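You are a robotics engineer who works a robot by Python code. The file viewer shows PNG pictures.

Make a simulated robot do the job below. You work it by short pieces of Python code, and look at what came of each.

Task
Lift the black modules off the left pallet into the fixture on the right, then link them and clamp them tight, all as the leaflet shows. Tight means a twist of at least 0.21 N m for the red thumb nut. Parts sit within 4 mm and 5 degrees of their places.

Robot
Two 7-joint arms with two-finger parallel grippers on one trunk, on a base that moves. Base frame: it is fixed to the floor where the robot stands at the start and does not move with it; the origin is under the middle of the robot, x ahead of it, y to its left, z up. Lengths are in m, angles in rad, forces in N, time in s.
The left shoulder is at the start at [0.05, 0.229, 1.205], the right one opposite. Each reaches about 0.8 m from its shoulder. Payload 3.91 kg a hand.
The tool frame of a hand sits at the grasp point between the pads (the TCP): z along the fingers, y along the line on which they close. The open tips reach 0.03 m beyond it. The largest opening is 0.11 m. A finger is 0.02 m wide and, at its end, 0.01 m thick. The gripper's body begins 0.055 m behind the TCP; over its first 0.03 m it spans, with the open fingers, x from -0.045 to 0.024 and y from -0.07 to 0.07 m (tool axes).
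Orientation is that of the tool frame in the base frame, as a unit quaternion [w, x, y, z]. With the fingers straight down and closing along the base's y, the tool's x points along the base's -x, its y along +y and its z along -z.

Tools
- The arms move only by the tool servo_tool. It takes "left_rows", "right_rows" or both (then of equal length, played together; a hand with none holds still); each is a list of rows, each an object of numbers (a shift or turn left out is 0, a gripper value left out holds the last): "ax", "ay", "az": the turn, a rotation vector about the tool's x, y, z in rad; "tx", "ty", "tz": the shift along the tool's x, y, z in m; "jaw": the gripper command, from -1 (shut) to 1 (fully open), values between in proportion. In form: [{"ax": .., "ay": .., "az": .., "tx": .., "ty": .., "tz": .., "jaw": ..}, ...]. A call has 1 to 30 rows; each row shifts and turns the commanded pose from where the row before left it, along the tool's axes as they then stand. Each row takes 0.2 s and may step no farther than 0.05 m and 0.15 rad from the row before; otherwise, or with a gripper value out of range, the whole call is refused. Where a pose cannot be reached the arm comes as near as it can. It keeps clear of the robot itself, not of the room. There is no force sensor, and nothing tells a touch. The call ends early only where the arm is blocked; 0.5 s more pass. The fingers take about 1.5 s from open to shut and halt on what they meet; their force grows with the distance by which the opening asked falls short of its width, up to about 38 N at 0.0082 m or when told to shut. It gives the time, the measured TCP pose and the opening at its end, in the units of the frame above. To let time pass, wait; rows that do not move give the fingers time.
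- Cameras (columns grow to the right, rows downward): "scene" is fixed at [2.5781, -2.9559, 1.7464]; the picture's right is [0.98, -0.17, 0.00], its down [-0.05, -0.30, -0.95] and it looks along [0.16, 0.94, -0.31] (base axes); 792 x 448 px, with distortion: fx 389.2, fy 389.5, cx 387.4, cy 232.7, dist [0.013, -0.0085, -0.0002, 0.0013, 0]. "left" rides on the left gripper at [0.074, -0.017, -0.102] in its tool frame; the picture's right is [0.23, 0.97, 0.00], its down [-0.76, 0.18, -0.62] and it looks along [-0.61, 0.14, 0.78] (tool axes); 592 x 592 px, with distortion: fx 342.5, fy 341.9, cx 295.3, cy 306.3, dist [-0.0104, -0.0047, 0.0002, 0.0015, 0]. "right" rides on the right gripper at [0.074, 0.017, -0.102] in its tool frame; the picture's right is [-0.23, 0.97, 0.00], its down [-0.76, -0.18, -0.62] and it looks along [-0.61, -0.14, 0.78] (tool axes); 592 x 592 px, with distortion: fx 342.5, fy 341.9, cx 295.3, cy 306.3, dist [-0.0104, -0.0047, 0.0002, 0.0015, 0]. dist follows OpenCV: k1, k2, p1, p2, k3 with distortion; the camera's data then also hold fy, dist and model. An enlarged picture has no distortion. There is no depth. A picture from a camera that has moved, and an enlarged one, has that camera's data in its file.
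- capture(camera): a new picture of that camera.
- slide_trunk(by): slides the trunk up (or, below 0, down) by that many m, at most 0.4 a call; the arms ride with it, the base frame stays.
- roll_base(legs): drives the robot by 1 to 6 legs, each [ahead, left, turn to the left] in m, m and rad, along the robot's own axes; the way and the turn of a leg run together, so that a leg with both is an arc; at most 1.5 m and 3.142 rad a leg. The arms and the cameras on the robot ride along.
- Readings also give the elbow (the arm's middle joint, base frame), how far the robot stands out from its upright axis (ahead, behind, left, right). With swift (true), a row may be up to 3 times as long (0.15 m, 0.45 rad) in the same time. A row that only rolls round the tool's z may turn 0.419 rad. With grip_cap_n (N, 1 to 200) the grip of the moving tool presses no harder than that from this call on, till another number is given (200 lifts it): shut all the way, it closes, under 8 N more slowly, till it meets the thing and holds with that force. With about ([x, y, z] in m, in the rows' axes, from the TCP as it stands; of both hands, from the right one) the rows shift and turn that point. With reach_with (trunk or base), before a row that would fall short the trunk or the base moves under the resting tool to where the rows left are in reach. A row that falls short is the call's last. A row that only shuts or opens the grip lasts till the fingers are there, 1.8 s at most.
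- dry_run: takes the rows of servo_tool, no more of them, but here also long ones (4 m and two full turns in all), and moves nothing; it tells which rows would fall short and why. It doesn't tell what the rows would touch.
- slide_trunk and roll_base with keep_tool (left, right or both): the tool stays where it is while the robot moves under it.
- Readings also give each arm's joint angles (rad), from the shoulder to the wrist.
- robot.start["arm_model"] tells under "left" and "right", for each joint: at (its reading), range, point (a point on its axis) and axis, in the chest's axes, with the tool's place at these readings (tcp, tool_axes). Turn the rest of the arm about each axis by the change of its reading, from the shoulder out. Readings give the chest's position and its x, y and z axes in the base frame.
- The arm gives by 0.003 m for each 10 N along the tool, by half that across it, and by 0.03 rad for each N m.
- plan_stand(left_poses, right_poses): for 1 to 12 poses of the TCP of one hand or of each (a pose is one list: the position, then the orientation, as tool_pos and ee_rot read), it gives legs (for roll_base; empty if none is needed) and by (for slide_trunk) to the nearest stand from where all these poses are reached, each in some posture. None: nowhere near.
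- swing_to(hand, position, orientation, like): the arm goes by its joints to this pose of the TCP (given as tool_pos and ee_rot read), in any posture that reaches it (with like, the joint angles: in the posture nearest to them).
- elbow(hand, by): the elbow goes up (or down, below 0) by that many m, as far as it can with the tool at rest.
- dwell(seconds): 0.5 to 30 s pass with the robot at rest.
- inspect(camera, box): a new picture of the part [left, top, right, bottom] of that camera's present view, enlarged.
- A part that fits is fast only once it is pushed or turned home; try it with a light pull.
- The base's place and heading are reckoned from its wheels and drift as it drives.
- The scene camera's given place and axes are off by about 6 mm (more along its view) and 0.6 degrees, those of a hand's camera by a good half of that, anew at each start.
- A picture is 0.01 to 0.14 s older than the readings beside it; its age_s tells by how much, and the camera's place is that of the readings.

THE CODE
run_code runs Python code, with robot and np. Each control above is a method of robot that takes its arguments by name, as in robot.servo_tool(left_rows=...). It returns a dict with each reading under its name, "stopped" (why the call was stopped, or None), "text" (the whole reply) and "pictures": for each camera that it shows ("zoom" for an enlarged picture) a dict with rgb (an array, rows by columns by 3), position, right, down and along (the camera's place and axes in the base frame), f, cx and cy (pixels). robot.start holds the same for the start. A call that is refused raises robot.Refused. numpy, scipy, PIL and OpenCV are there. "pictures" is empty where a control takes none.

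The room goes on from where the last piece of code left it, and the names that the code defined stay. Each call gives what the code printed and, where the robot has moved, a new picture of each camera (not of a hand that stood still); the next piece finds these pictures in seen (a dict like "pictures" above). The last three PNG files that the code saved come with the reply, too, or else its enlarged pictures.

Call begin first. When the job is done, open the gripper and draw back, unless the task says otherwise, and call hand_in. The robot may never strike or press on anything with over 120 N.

Request:
begin()

```text
The code runs in /workdir/runs/start0.
clock: 0.0
left_tool_pos: [0.3128, 0.3904, 1.1894]
left_ee_rot: [0.001, -0.002, 1.0, 0.0]
left_grip_width: 0.1099
left_joint angles: [0.215, 1.981, 0.14, 2.04, 2.098, -1.695, 0.489]
left_elbow: [0.0427, 0.5109, 1.3318]
right_tool_pos: [0.416, 0.0055, 1.2287]
right_ee_rot: [0.001, 0.0, 1.0, 0.0]
right_grip_width: 0.1099
right_joint angles: [1.934, 0.183, -1.349, 1.443, -1.237, 1.887, -1.789]
right_elbow: [0.3387, -0.265, 1.3174]
trunk travel left (down, up): [-0.425, 0.078]
robot x, y, heading: [-0.0004, -0.0011, -0.001]
stands out: [0.461, 0.295, 0.584, 0.33]
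chest position: [-0.0, -0.0001, 1.2046]
chest axes: [[1.0, 0.0, 0.0], [0.0, 1.0, 0.0], [0.0, 0.0, 1.0]]
at 0 s; pictures: scene, right, left
```

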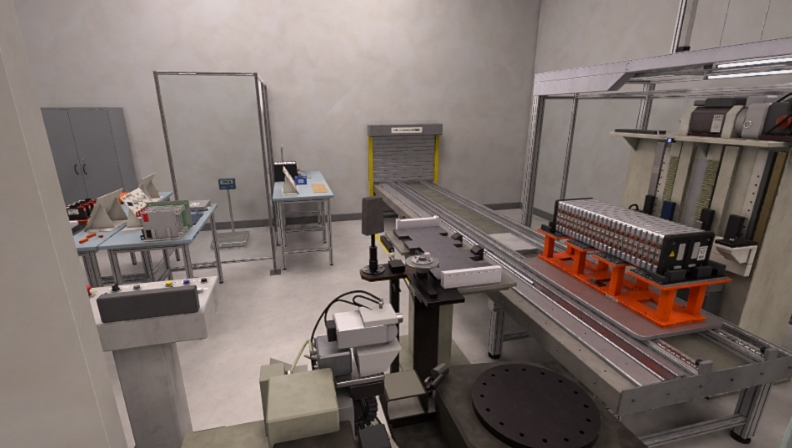

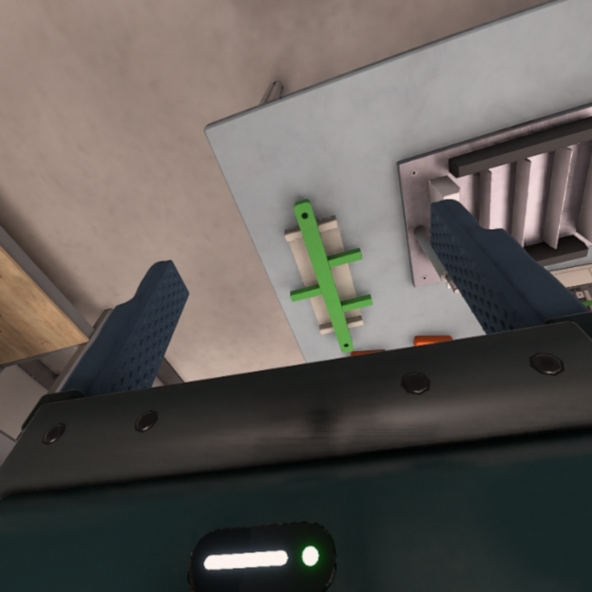

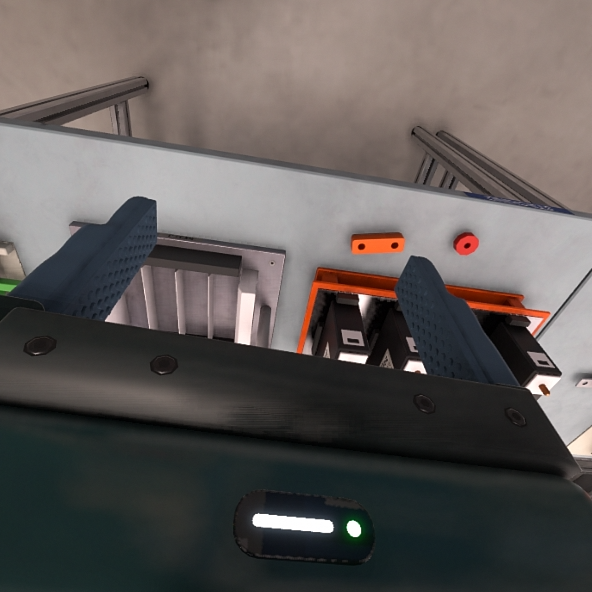

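```python
import json
s=robot.start
for k,v in s.items():
    if k=='pictures':
        for c,p in v.items():
            print(c,{kk:(vv if kk!='rgb' else vv.shape) for kk,vv in p.items()})
    else: print(k,v)
r=robot.inspect(camera='scene',box=[40,150,240,290])
print(r['text'])
```

```text
stopped None
text clock: 0.0
left_tool_pos: [0.3128, 0.3904, 1.1894]
left_ee_rot: [0.001, -0.002, 1.0, 0.0]
left_grip_width: 0.1099
left_joint angles: [0.215, 1.981, 0.14, 2.04, 2.098, -1.695, 0.489]
left_elbow: [0.0427, 0.5109, 1.3318]
right_tool_pos: [0.416, 0.0055, 1.2287]
right_ee_rot: [0.001, 0.0, 1.0, 0.0]
right_grip_width: 0.1099
right_joint angles: [1.934, 0.183, -1.349, 1.443, -1.237, 1.887, -1.789]
right_elbow: [0.3387, -0.265, 1.3174]
trunk travel left (down, up): [-0.425, 0.078]
robot x, y, heading: [-0.0004, -0.0011, -0.001]
stands out: [0.461, 0.295, 0.584, 0.33]
chest position: [-0.0, -0.0001, 1.2046]
chest axes: [[1.0, 0.0, 0.0], [0.0, 1.0, 0.0], [0.0, 0.0, 1.0]]
clock 0.0
left_tool_pos [0.3128, 0.3904, 1.1894]
left_ee_rot [0.001, -0.002, 1.0, 0.0]
left_grip_width 0.1099
left_joint angles [0.215, 1.981, 0.14, 2.04, 2.098, -1.695, 0.489]
left_elbow [0.0427, 0.5109, 1.3318]
right_tool_pos [0.416, 0.0055, 1.2287]
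right_ee_rot [0.001, 0.0, 1.0, 0.0]
right_grip_width 0.1099
right_joint angles [1.934, 0.183, -1.349, 1.443, -1.237, 1.887, -1.789]
right_elbow [0.3387, -0.265, 1.3174]
trunk travel left (down, up) [-0.425, 0.078]
robot x, y, heading [-0.0004, -0.0011, -0.001]
stands out [0.461, 0.295, 0.584, 0.33]
chest position [-0.0, -0.0001, 1.2046]
chest axes [[1.0, 0.0, 0.0], [0.0, 1.0, 0.0], [0.0, 0.0, 1.0]]
scene {'position': array([ 2.5781, -2.9559,  1.7464]), 'right': array([ 0.9849, -0.1732,  0.    ]), 'down': array([-0.0534, -0.3036, -0.9513]), 'along': array([ 0.1648,  0.9369, -0.3083]), 'f': 389.2, 'cx': 387.4, 'cy': 232.7, 'fy': 389.5, 'dist': array([ 0.013 , -0.0085, -0.0002,  0.0013,  0.    ]), 'model': 'radial', 'age_s': 0.11, 'rgb': (448, 792, 3)}
right {'position': array([0.3438, 0.0237, 1.3304]), 'right': array([0.2281, 0.9736, 0.0011]), 'down': array([ 0.7601, -0.1787,  0.6247]), 'along': array([ 0.6085, -0.1417, -0.7808]), 'f': 342.5, 'cx': 295.3, 'cy': 306.3, 'fy': 341.9, 'dist': array([-0.0104, -0.0047,  0.0002,  0.0015,  0.    ]), 'model': 'radial', 'age_s': 0.134, 'rgb': (592, 592, 3)}
left {'position': array([0.2385, 0.3722, 1.291 ]), 'right': array([-2.285e-01,  9.735e-01, -2.000e-04]), 'down': array([0.7614, 0.1788, 0.6232]), 'along': array([ 0.6066,  0.1422, -0.7821]), 'f': 342.5, 'cx': 295.3, 'cy': 306.3, 'fy': 341.9, 'dist': array([-0.0104, -0.0047,  0.0002,  0.0015,  0.    ]), 'model': 'radial', 'age_s': 0.117, 'rgb': (592, 592, 3)}
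arm_model {'left': {'at': [0.2152, 1.98008, 0.13945, 2.04012, 2.09701, -1.69419, 0.48852], 'range': [[-1.15192, 2.96706], [-0.40143, 2.56563], [-2.56563, 2.56563], [0.03491, 2.51327], [-2.86234, 2.86234], [-2.00713, 2.00713], [-3.00197, 3.00197]], 'point': [[0.05, 0.1646, 0.0], [0.05, 0.229, 0.0], [0.0421, 0.3143, 0.0362], [0.0425, 0.5123, 0.1273], [0.1336, 0.4836, 0.1491], [0.3125, 0.3889, 0.1744], [0.3126, 0.3889, 0.1194]], 'axis': [[0.0, -1.0, 0.0], [0.9769, 0.0, 0.2136], [0.085, -0.9174, -0.3888], [0.3299, 0.3941, -0.8578], [-0.877, 0.4643, -0.1239], [-0.4678, -0.8838, -0.0004], [-0.0009, 0.0, 1.0]], 'slides': [False, False, False, False, False, False, False], 'tcp': [0.3127, 0.3889, -0.0156], 'tool_axes': [[-1.0, -0.0017, -0.0009], [-0.0017, 1.0, 0.0], [0.0009, 0.0, -1.0]]}, 'right': {'at': [1.93348, 0.18361, -1.34914, 1.44251, -1.23674, 1.88688, -1.78861], 'range': [[-1.15192, 2.96706], [-0.40143, 2.56563], [-2.56563, 2.56563], [0.03491, 2.51327], [-2.86234, 2.86234], [-2.00713, 2.00713], [-3.00197, 3.00197]], 'point': [[0.05, -0.1646, 0.0], [0.05, -0.229, 0.0], [0.1355, -0.246, 0.0324], [0.3367, -0.2664, 0.1135], [0.3745, -0.1834, 0.1496], [0.4164, 0.0058, 0.2131], [0.4164, 0.0059, 0.1581]], 'axis': [[0.0, -1.0, 0.0], [0.3547, 0.0, -0.935], [0.9192, -0.1827, 0.3488], [-0.3836, -0.2162, 0.8978], [0.2054, 0.9279, 0.3112], [-0.9764, 0.2161, 0.0001], [0.0, 0.0003, -1.0]], 'slides': [False, False, False, False, False, False, False], 'tcp': [0.4164, 0.0059, 0.0231], 'tool_axes': [[-1.0, 0.0, 0.0], [0.0, 1.0, 0.0003], [0.0, 0.0003, -1.0]]}}
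3.20 times; it has an f, cx and cy of its own
at 0 s; pictures: 002_zoom.png
```

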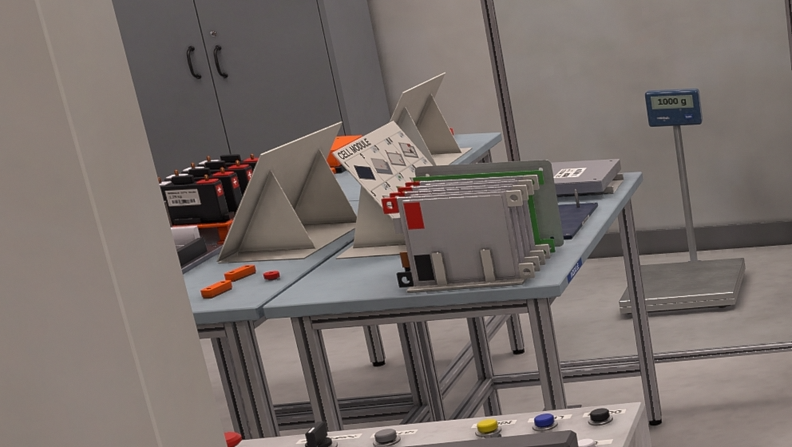

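```python
import cv2, time, pickle
from scipy.spatial.transform import Rotation as Rot
from PIL import Image
np.set_printoptions(precision=4,suppress=True,linewidth=150)
ST=dict(robot.start)
def upd(r):
    for k,v in r.items():
        if k!='pictures': ST[k]=v
    return r
def q2R(q): return Rot.from_quat([q[1],q[2],q[3],q[0]]).as_matrix()
def R2q(R):
    q=Rot.from_matrix(R).as_quat(); return [float(q[3]),float(q[0]),float(q[1]),float(q[2])]
def pose(h): return np.array(ST[h+'_tool_pos'],float), q2R(ST[h+'_ee_rot'])
RD=np.diag([-1.,1,-1])
def Rz(d): return Rot.from_euler('z',d,degrees=True).as_matrix()
def Ry(d): return Rot.from_euler('y',d,degrees=True).as_matrix()
def Rx(d): return Rot.from_euler('x',d,degrees=True).as_matrix()
def mkrows(p0,R0,p1,R1,step=0.04,astep=0.12,n=None,jaw=None):
    rv=Rot.from_matrix(R0.T@R1).as_rotvec()
    if n is None: n=max(1,int(np.ceil(max(np.linalg.norm(p1-p0)/step,np.linalg.norm(rv)/astep))))
    rows=[];R=R0.copy();dR=Rot.from_rotvec(rv/n).as_matrix()
    for i in range(n):
        t=R.T@((p1-p0)/n)
        row=dict(tx=float(t[0]),ty=float(t[1]),tz=float(t[2]),ax=float(rv[0]/n),ay=float(rv[1]/n),az=float(rv[2]/n))
        if jaw is not None: row['jaw']=float(jaw)
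        rows.append(row);R=R@dR
    return rows
def dry(h,p,R):
    p0,R0=pose(h)
    rows=mkrows(p0,R0,np.array(p,float),R,step=0.05,astep=0.15)
    if len(rows)>30: rows=mkrows(p0,R0,np.array(p,float),R,n=30)
    r=robot.dry_run(**{h+'_rows':rows}); return r['text']
import inspect as _i
print([m for m in dir(robot) if not m.startswith('_')])
print(dry('right',[0.36,-0.05,1.3],Ry(-0)@RD))
print(dry('right',[0.36,-0.05,1.3],Ry(35)@RD))
print(Ry(35)@RD)
```

```text
['Refused', 'start']
every row is in reach
every row is in reach
[[-0.8192  0.     -0.5736]
 [ 0.      1.      0.    ]
 [ 0.5736  0.     -0.8192]]
at 0 s; pictures: scene
```

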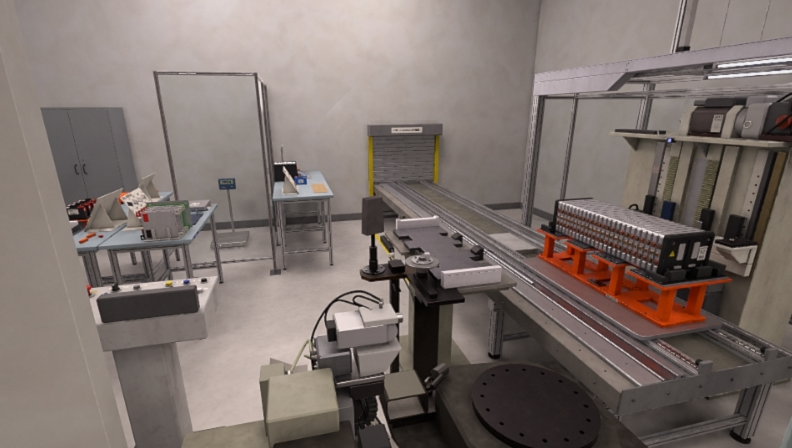

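```python
CMD={}
def servo(h,rows,**kw):
    r=None
    for i in range(0,len(rows),30):
        r=upd(robot.servo_tool(**{h+'_rows':rows[i:i+30]},**kw))
        if r['stopped']: print('STOPPED',r['stopped']); break
    return r
def move(h,p,R=None,step=0.04,astep=0.12,jaw=None,n=None,quiet=False,**kw):
    p0,R0=pose(h)
    if R is None: R=R0
    p=np.array(p,float)
    r=servo(h,mkrows(p0,R0,p,R,step,astep,n,jaw),**kw)
    p1,R1=pose(h)
    if not quiet: print(h,'at',p1,'err mm',np.round((p1-p)*1000,1),'deg',np.round(np.degrees(Rot.from_matrix(R1@R.T).as_rotvec()),2),'w',ST[h+'_grip_width'],'t',ST['clock'])
    return r
def cap(c):
    r=robot.capture(camera=c); return r['pictures'][c]
def zoom(c,box):
    r=robot.inspect(camera=c,box=[int(b) for b in box]); return r['pictures']['zoom']
def save(name,img,rot=False,scale=1):
    if isinstance(img,dict): img=img['rgb']
    if rot: img=img[::-1,::-1]
    if scale!=1: img=cv2.resize(np.ascontiguousarray(img),None,fx=scale,fy=scale,interpolation=cv2.INTER_CUBIC)
    Image.fromarray(np.ascontiguousarray(img)).save(name+'.png')
V={}
for c in ('left','right'): V['s_'+c]=robot.start['pictures'][c]
r=move('right',[0.42,0.0,1.30],Ry(-25)@RD)
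print(r['text'])
V['a']=cap('right'); save('a',V['a'],rot=True,scale=1.6)
```

```text
right at [ 0.4196 -0.0008  1.2993] err mm [-0.4 -0.8 -0.7] deg [0.   0.18 0.  ] w 0.1099 t 1.3
clock: 1.3
left_tool_pos: [0.3129, 0.3903, 1.1894]
left_ee_rot: [0.0, -0.002, 1.0, 0.0]
left_grip_width: 0.1099
left_joint angles: [0.215, 1.981, 0.14, 2.04, 2.098, -1.695, 0.489]
left_elbow: [0.0427, 0.5109, 1.3318]
right_tool_pos: [0.4196, -0.0008, 1.2993]
right_ee_rot: [0.215, 0.0, 0.977, 0.0]
right_grip_width: 0.1099
right_joint angles: [2.201, 0.246, -1.433, 1.587, -1.372, 1.752, -1.77]
right_elbow: [0.2957, -0.2868, 1.3892]
right joints allow a turn about the tool's z of: [5.236, -1.222]
trunk travel left (down, up): [-0.425, 0.078]
robot x, y, heading: [-0.0004, -0.0011, -0.001]
stands out: [0.442, 0.295, 0.584, 0.343]
chest position: [0.0001, -0.0002, 1.2044]
chest axes: [[1.0, 0.0, -0.0001], [0.0, 1.0, 0.0001], [0.0001, -0.0001, 1.0]]
at 1 s; pictures: scene, right, a.png
```

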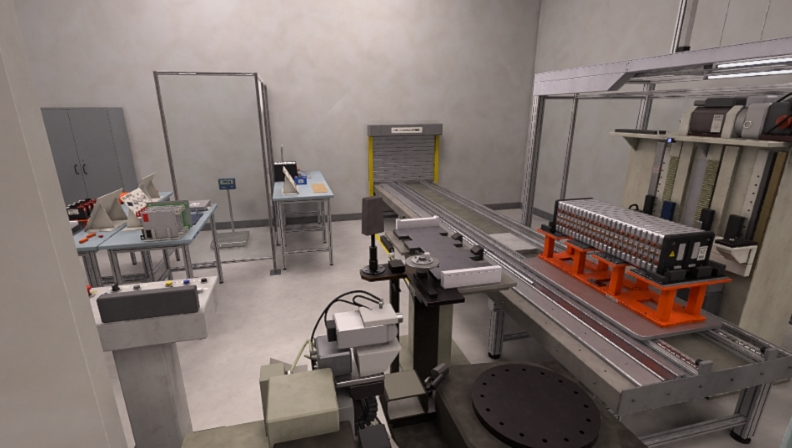

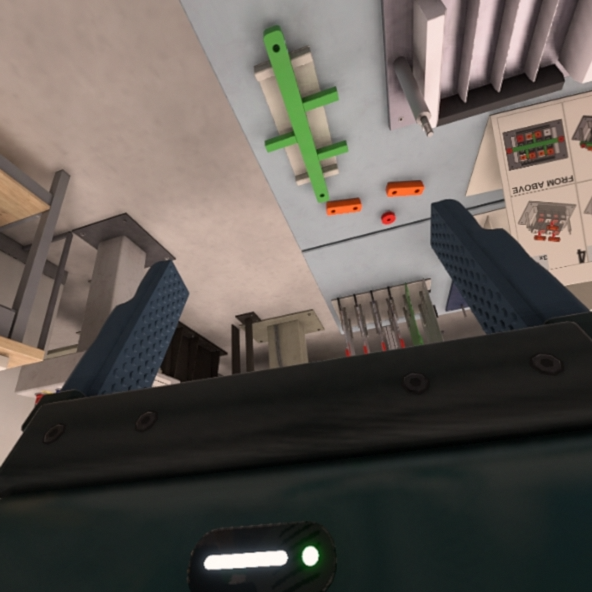

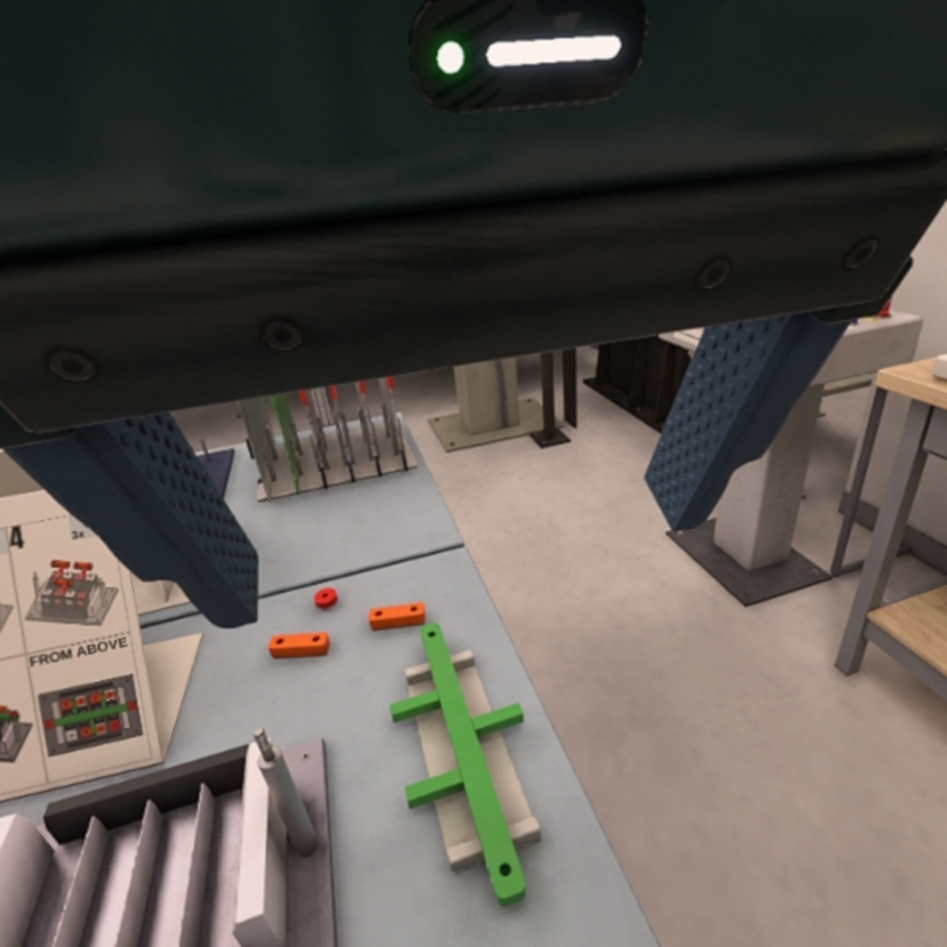

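```python
print(dry('left',[0.40,0.30,1.28],Rz(-15)@Ry(-30)@RD))
r=move('left',[0.40,0.30,1.28],Rz(-15)@Ry(-30)@RD)
V['b']=cap('left'); save('b',V['b'],rot=True,scale=1.6)
```

```text
every row is in reach
left at [0.3989 0.2998 1.2803] err mm [-1.1 -0.2  0.3] deg [ 0.25  0.16 -0.05] w 0.1099 t 3.0
at 3 s; pictures: scene, left, b.png
```

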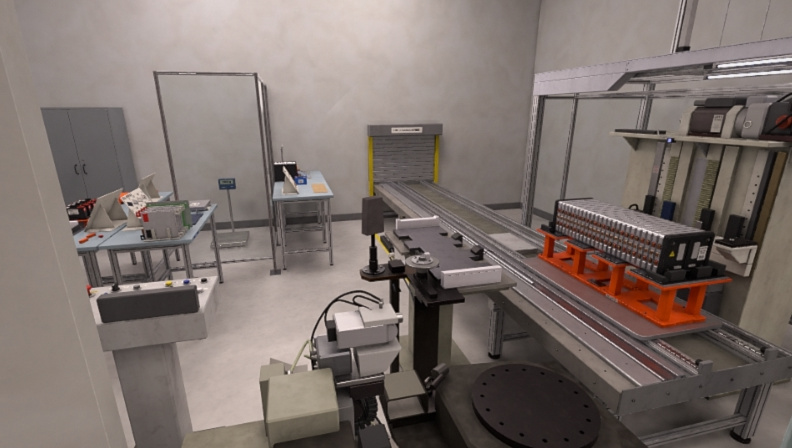

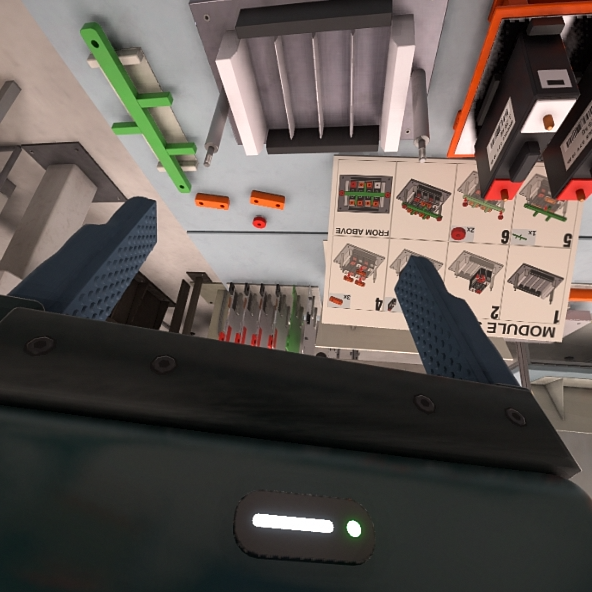

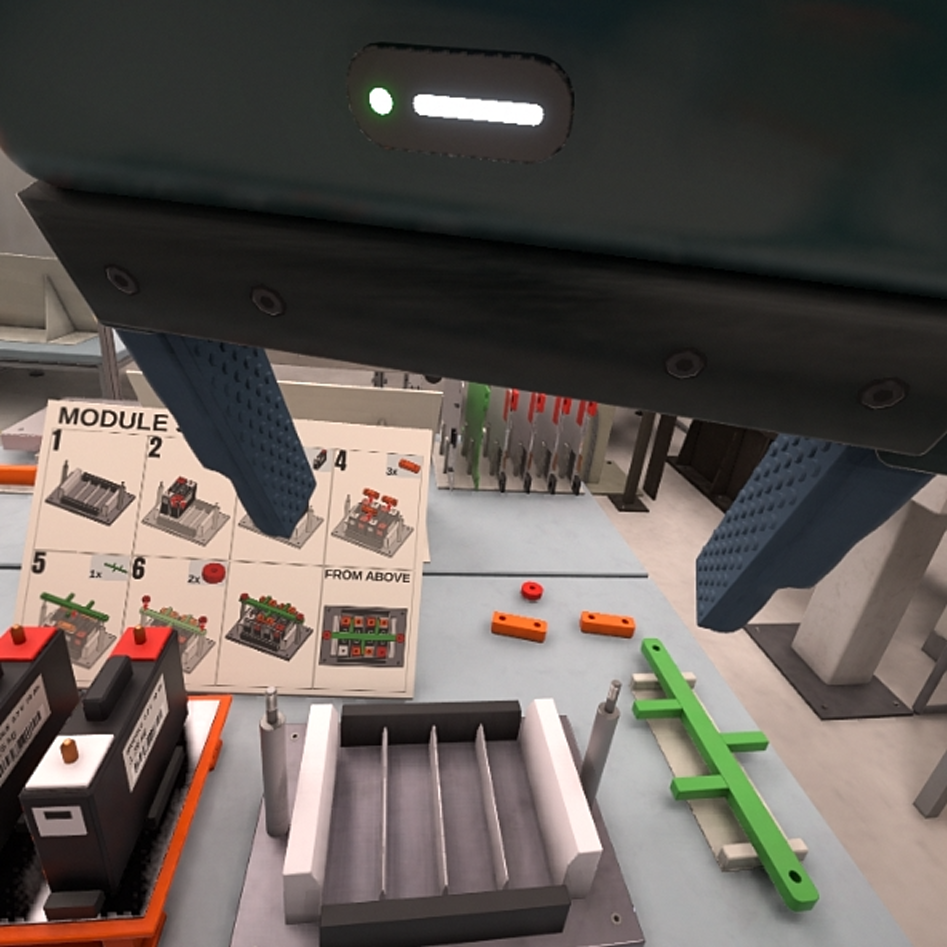

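```python
def Kof(p): return np.array([[p['f'],0,p['cx']],[0,p.get('fy',p['f']),p['cy']],[0,0,1.]])
def Dof(p): 
    d=p.get('dist',None); return np.zeros(5) if d is None else np.array(d,float)
def Rc(p):
    M=np.array([p['right'],p['down'],p['along']],float).T
    U,_,Vt=np.linalg.svd(M); return U@Vt
def ray(p,u,v):
    n=cv2.undistortPoints(np.array([[[u,v]]],float),Kof(p),Dof(p))[0,0]
    d=Rc(p)@np.array([n[0],n[1],1]); return np.array(p['position'],float),d/np.linalg.norm(d)
def proj(p,P):
    P=np.atleast_2d(np.array(P,float)); X=(P-p['position'])@Rc(p)
    x=X[:,0]/X[:,2];y=X[:,1]/X[:,2];k1,k2,p1,p2,k3=Dof(p);r2=x*x+y*y
    f=1+k1*r2+k2*r2**2+k3*r2**3
    xd=x*f+2*p1*x*y+p2*(r2+2*x*x);yd=y*f+p1*(r2+2*y*y)+2*p2*x*y
    K=Kof(p); return np.stack([K[0,0]*xd+K[0,2],K[1,1]*yd+K[1,2]],1)
def onz(p,u,v,z):
    o,d=ray(p,u,v); return o+d*(z-o[2])/d[2]
def tri(obs):
    A=np.zeros((3,3));b=np.zeros(3);rs=[]
    for p,u,v in obs:
        o,d=ray(p,u,v);M=np.eye(3)-np.outer(d,d);A+=M;b+=M@o;rs.append((o,M))
    P=np.linalg.solve(A,b); return P,np.round([np.linalg.norm(M@(P-o))*1000 for o,M in rs],1)
print('nut2',tri([(V['a'],388.5,217.5),(V['b'],259.5,222)]))
print('bar hole near',tri([(V['a'],276,48),(V['b'],94.5,43.5),(V['s_right'],305,215.5)]))
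print('bar hole far',tri([(V['a'],322,196),(V['b'],182,186),(V['s_right'],346.5,345)]))
print('fix hole',tri([(V['b'],206.5,17.5),(V['s_right'],413.5,173)]))
print('post R',tri([(V['b'],207,164),(V['a'],429,133)]))
print('leaflet BR',tri([(V['b'],334,156),(V['a'],490,114)]))
```

```text
nut2 (array([0.9151, 0.1419, 0.8758]), array([1.2, 1.2]))
bar hole near (array([ 0.534 , -0.0079,  0.8923]), array([0.8, 1.3, 1.1]))
bar hole far (array([0.7892, 0.0127, 0.895 ]), array([1.9, 2.8, 1.3]))
fix hole (array([0.5164, 0.1411, 0.8748]), array([0.8, 0.8]))
post R (array([0.603 , 0.1471, 1.0182]), array([0.8, 0.8]))
leaflet BR (array([0.7252, 0.3001, 0.867 ]), array([1., 1.]))
at 3 s; pictures: none, as the robot has not moved
```

```python
CAMOFF={'left':np.array([0.074,-0.017,-0.102]),'right':np.array([0.074,0.017,-0.102])}
def tcp_for_cam(h,c,R): return np.array(c)-R@CAMOFF[h]
R=Rz(-13)@Ry(-30)@RD
p=tcp_for_cam('left',[0.47,0.45,1.27],R);print(p)
print(dry('left',p,R))
r=move('left',p,R)
V['c']=cap('left'); save('c',V['c'],rot=True,scale=1.6)
```

```text
[0.586  0.4407 1.2187]
every row is in reach
left at [0.588  0.4375 1.2175] err mm [ 2.  -3.2 -1.2] deg [-0.37  0.18 -0.18] w 0.1099 t 4.8
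at 5 s; pictures: scene, left, c.png
```

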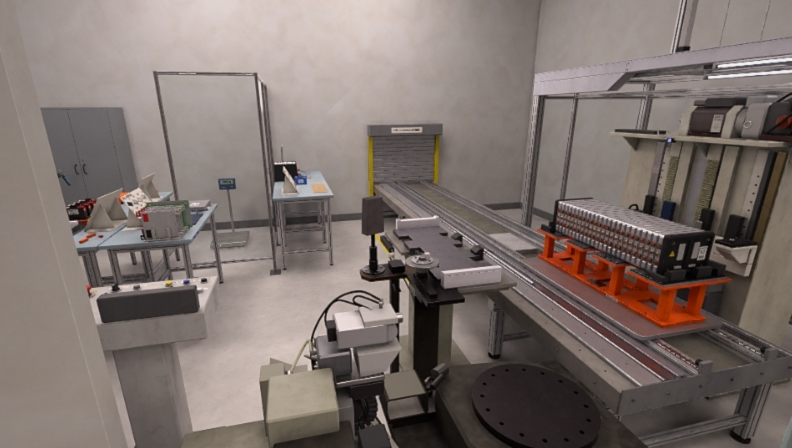

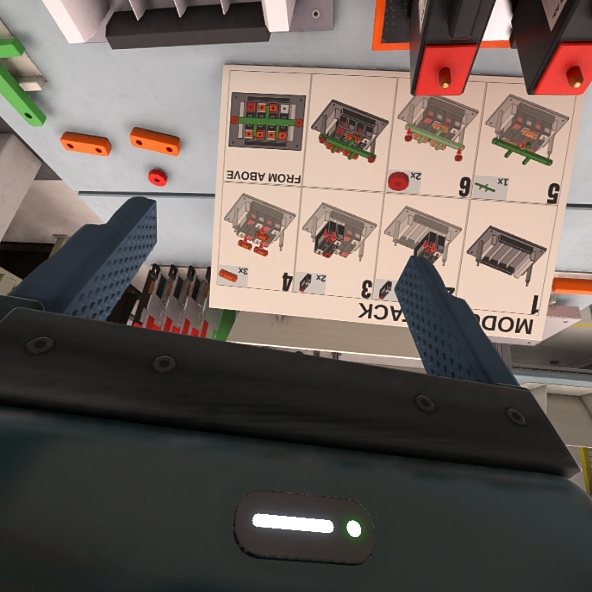

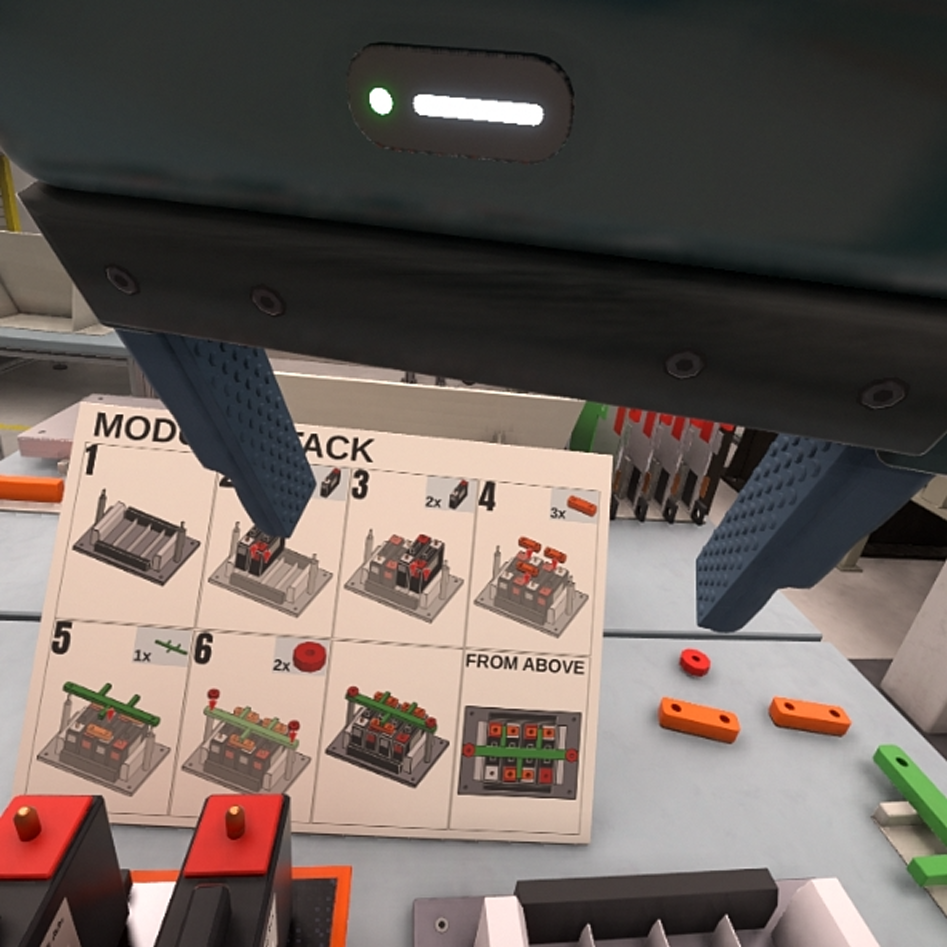

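```python
z=zoom('left',[220,75,320,175]); save('z1',z,rot=True,scale=1.6)
z=zoom('left',[210,185,310,285]); save('z2',z,rot=True,scale=1.6)
z=zoom('left',[290,190,390,290]); save('z3',z,rot=True,scale=1.6)
```

```text
at 5 s; pictures: z1.png, z2.png, z3.png
```

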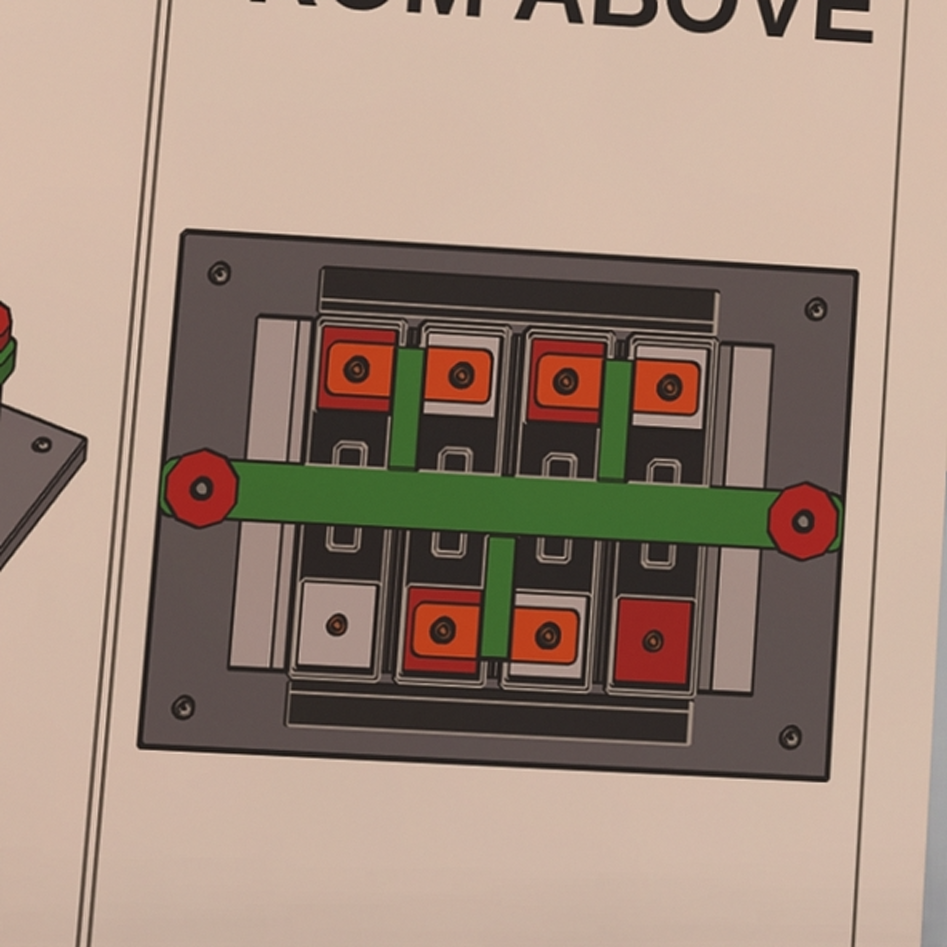

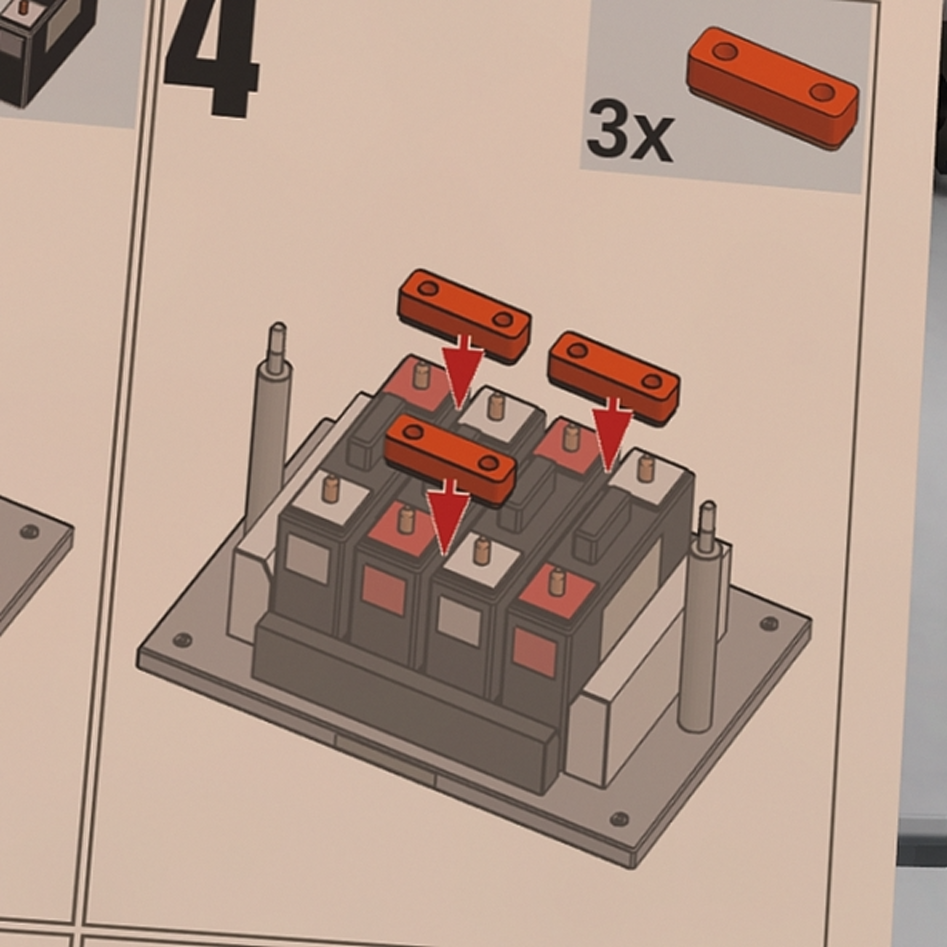

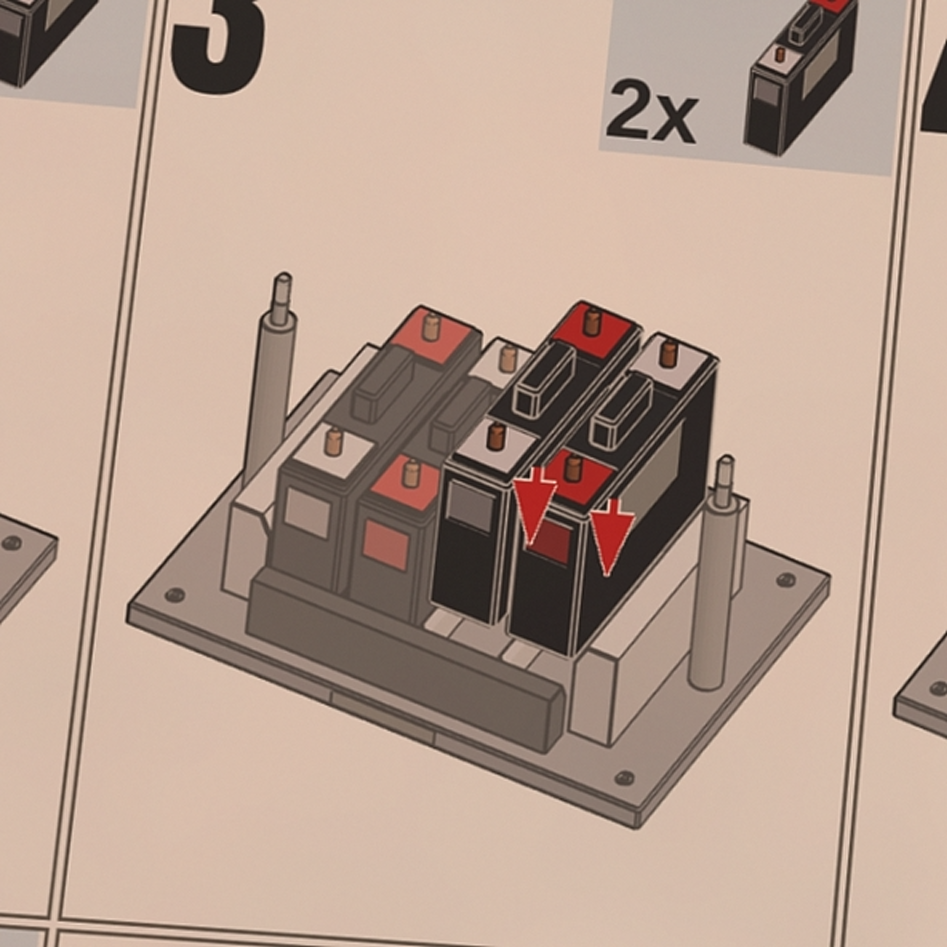

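```python
z=zoom('left',[470,90,580,200]); save('z1',z,rot=True,scale=1.6)
z=zoom('left',[385,85,495,195]); save('z2',z,rot=True,scale=1.6)
z=zoom('left',[300,80,400,180]); save('z3',z,rot=True,scale=1.6)
```

```text
at 5 s; pictures: z1.png, z2.png, z3.png
```

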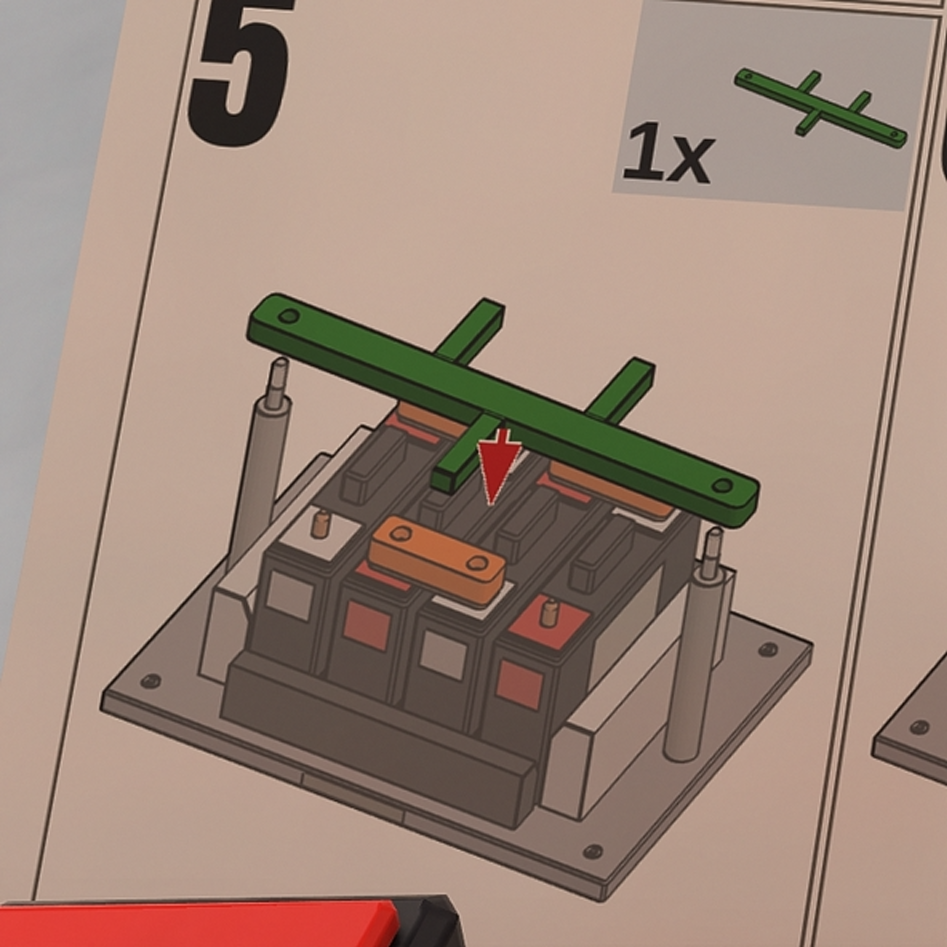

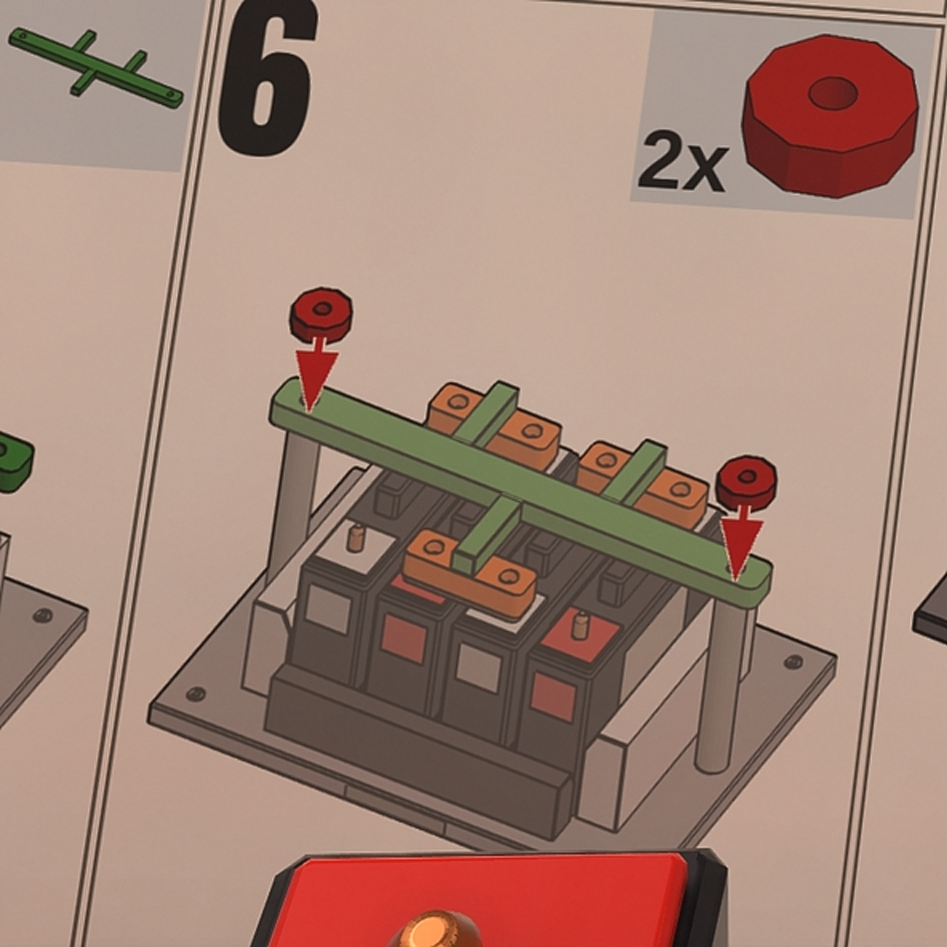

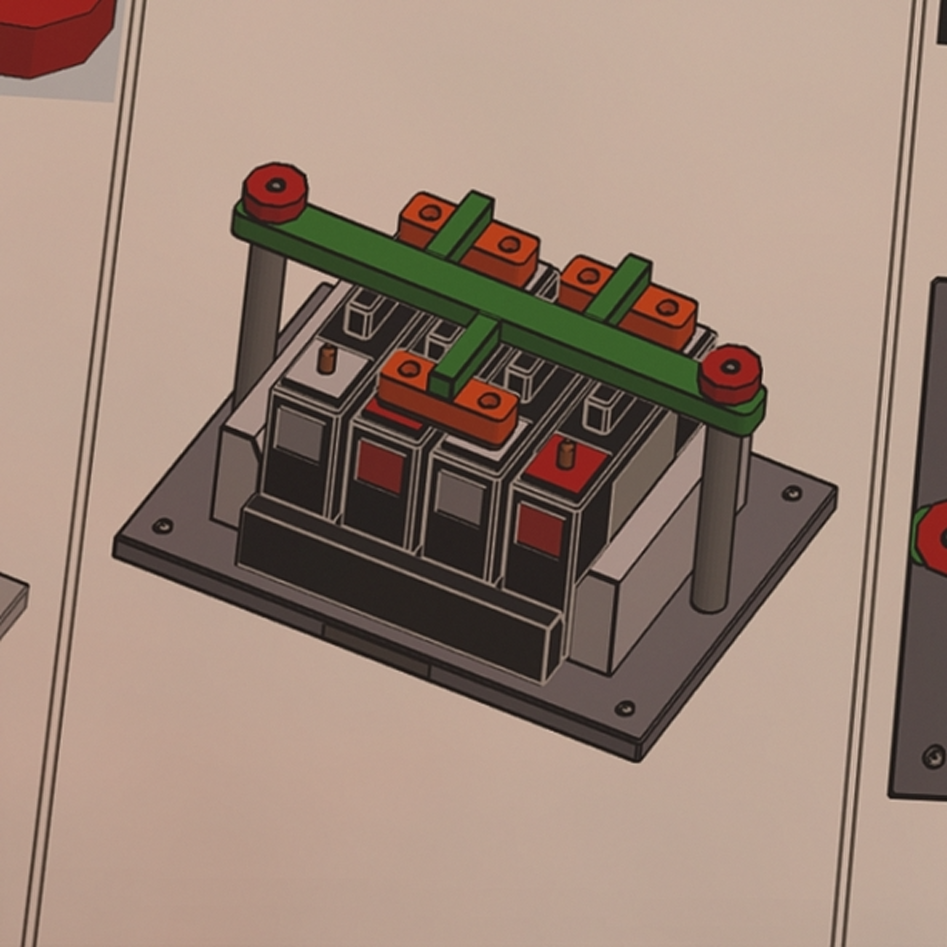

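```python
R=Rz(-13)@Ry(-30)@RD
p=tcp_for_cam('left',[0.47,0.56,1.29],R);print(p)
r=move('left',p,R)
V['d']=cap('left'); save('d',V['d'],rot=True,scale=1.6)
```

```text
[0.586  0.5507 1.2387]
left at [0.583  0.55   1.2432] err mm [-3.  -0.7  4.5] deg [ 0.13 -0.61 -0.15] w 0.1099 t 6.0
at 6 s; pictures: scene, left, d.png
```

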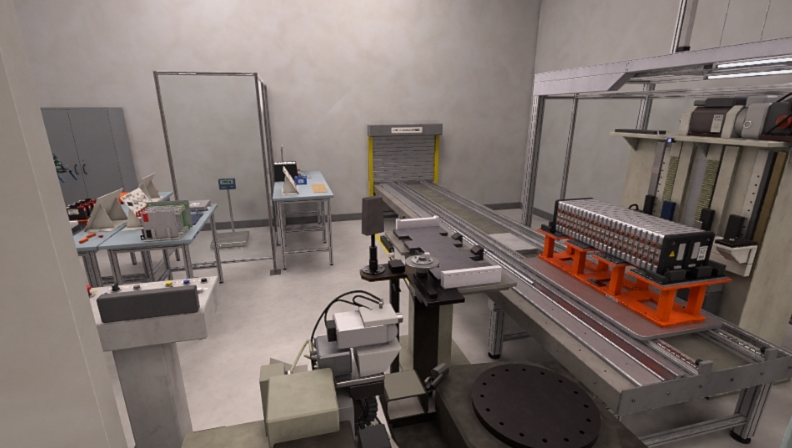

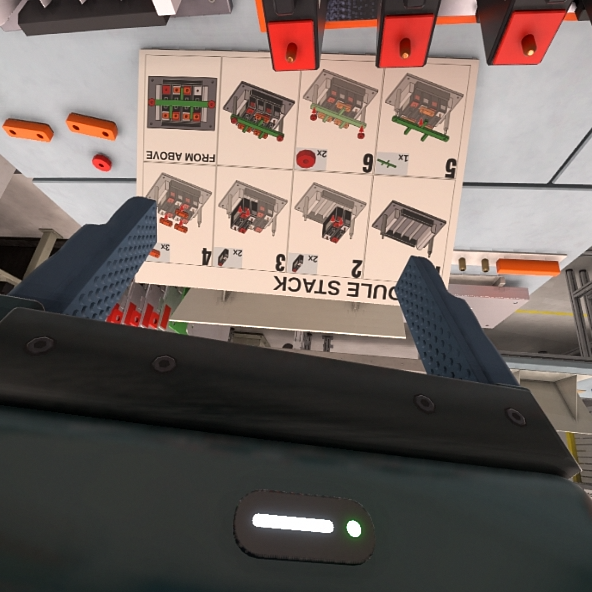

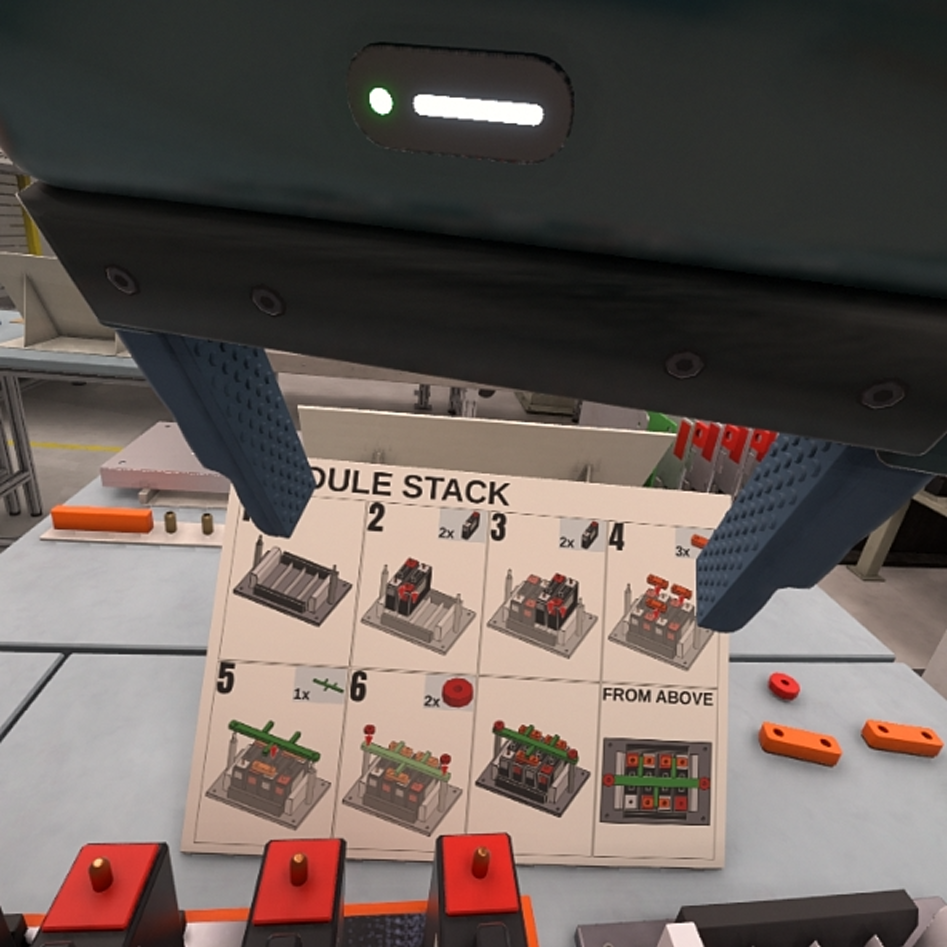

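```python
z=zoom('left',[280,175,380,275]); save('z1',z,rot=True,scale=1.6)
z=zoom('left',[360,175,460,275]); save('z2',z,rot=True,scale=1.6)
R=Rz(-13)@Ry(5)@RD
p=tcp_for_cam('left',[0.40,0.58,1.36],R);print(p)
print(dry('left',p,R))
r=move('left',p,R)
V['e']=cap('left'); save('e',V['e'],rot=True,scale=1.6)
```

```text
[0.467  0.582  1.2519]
every row is in reach
left at [0.4679 0.5847 1.2477] err mm [ 0.9  2.7 -4.2] deg [-0.3   0.22  0.26] w 0.1099 t 7.7
at 8 s; pictures: scene, left, z1.png, z2.png, e.png
```

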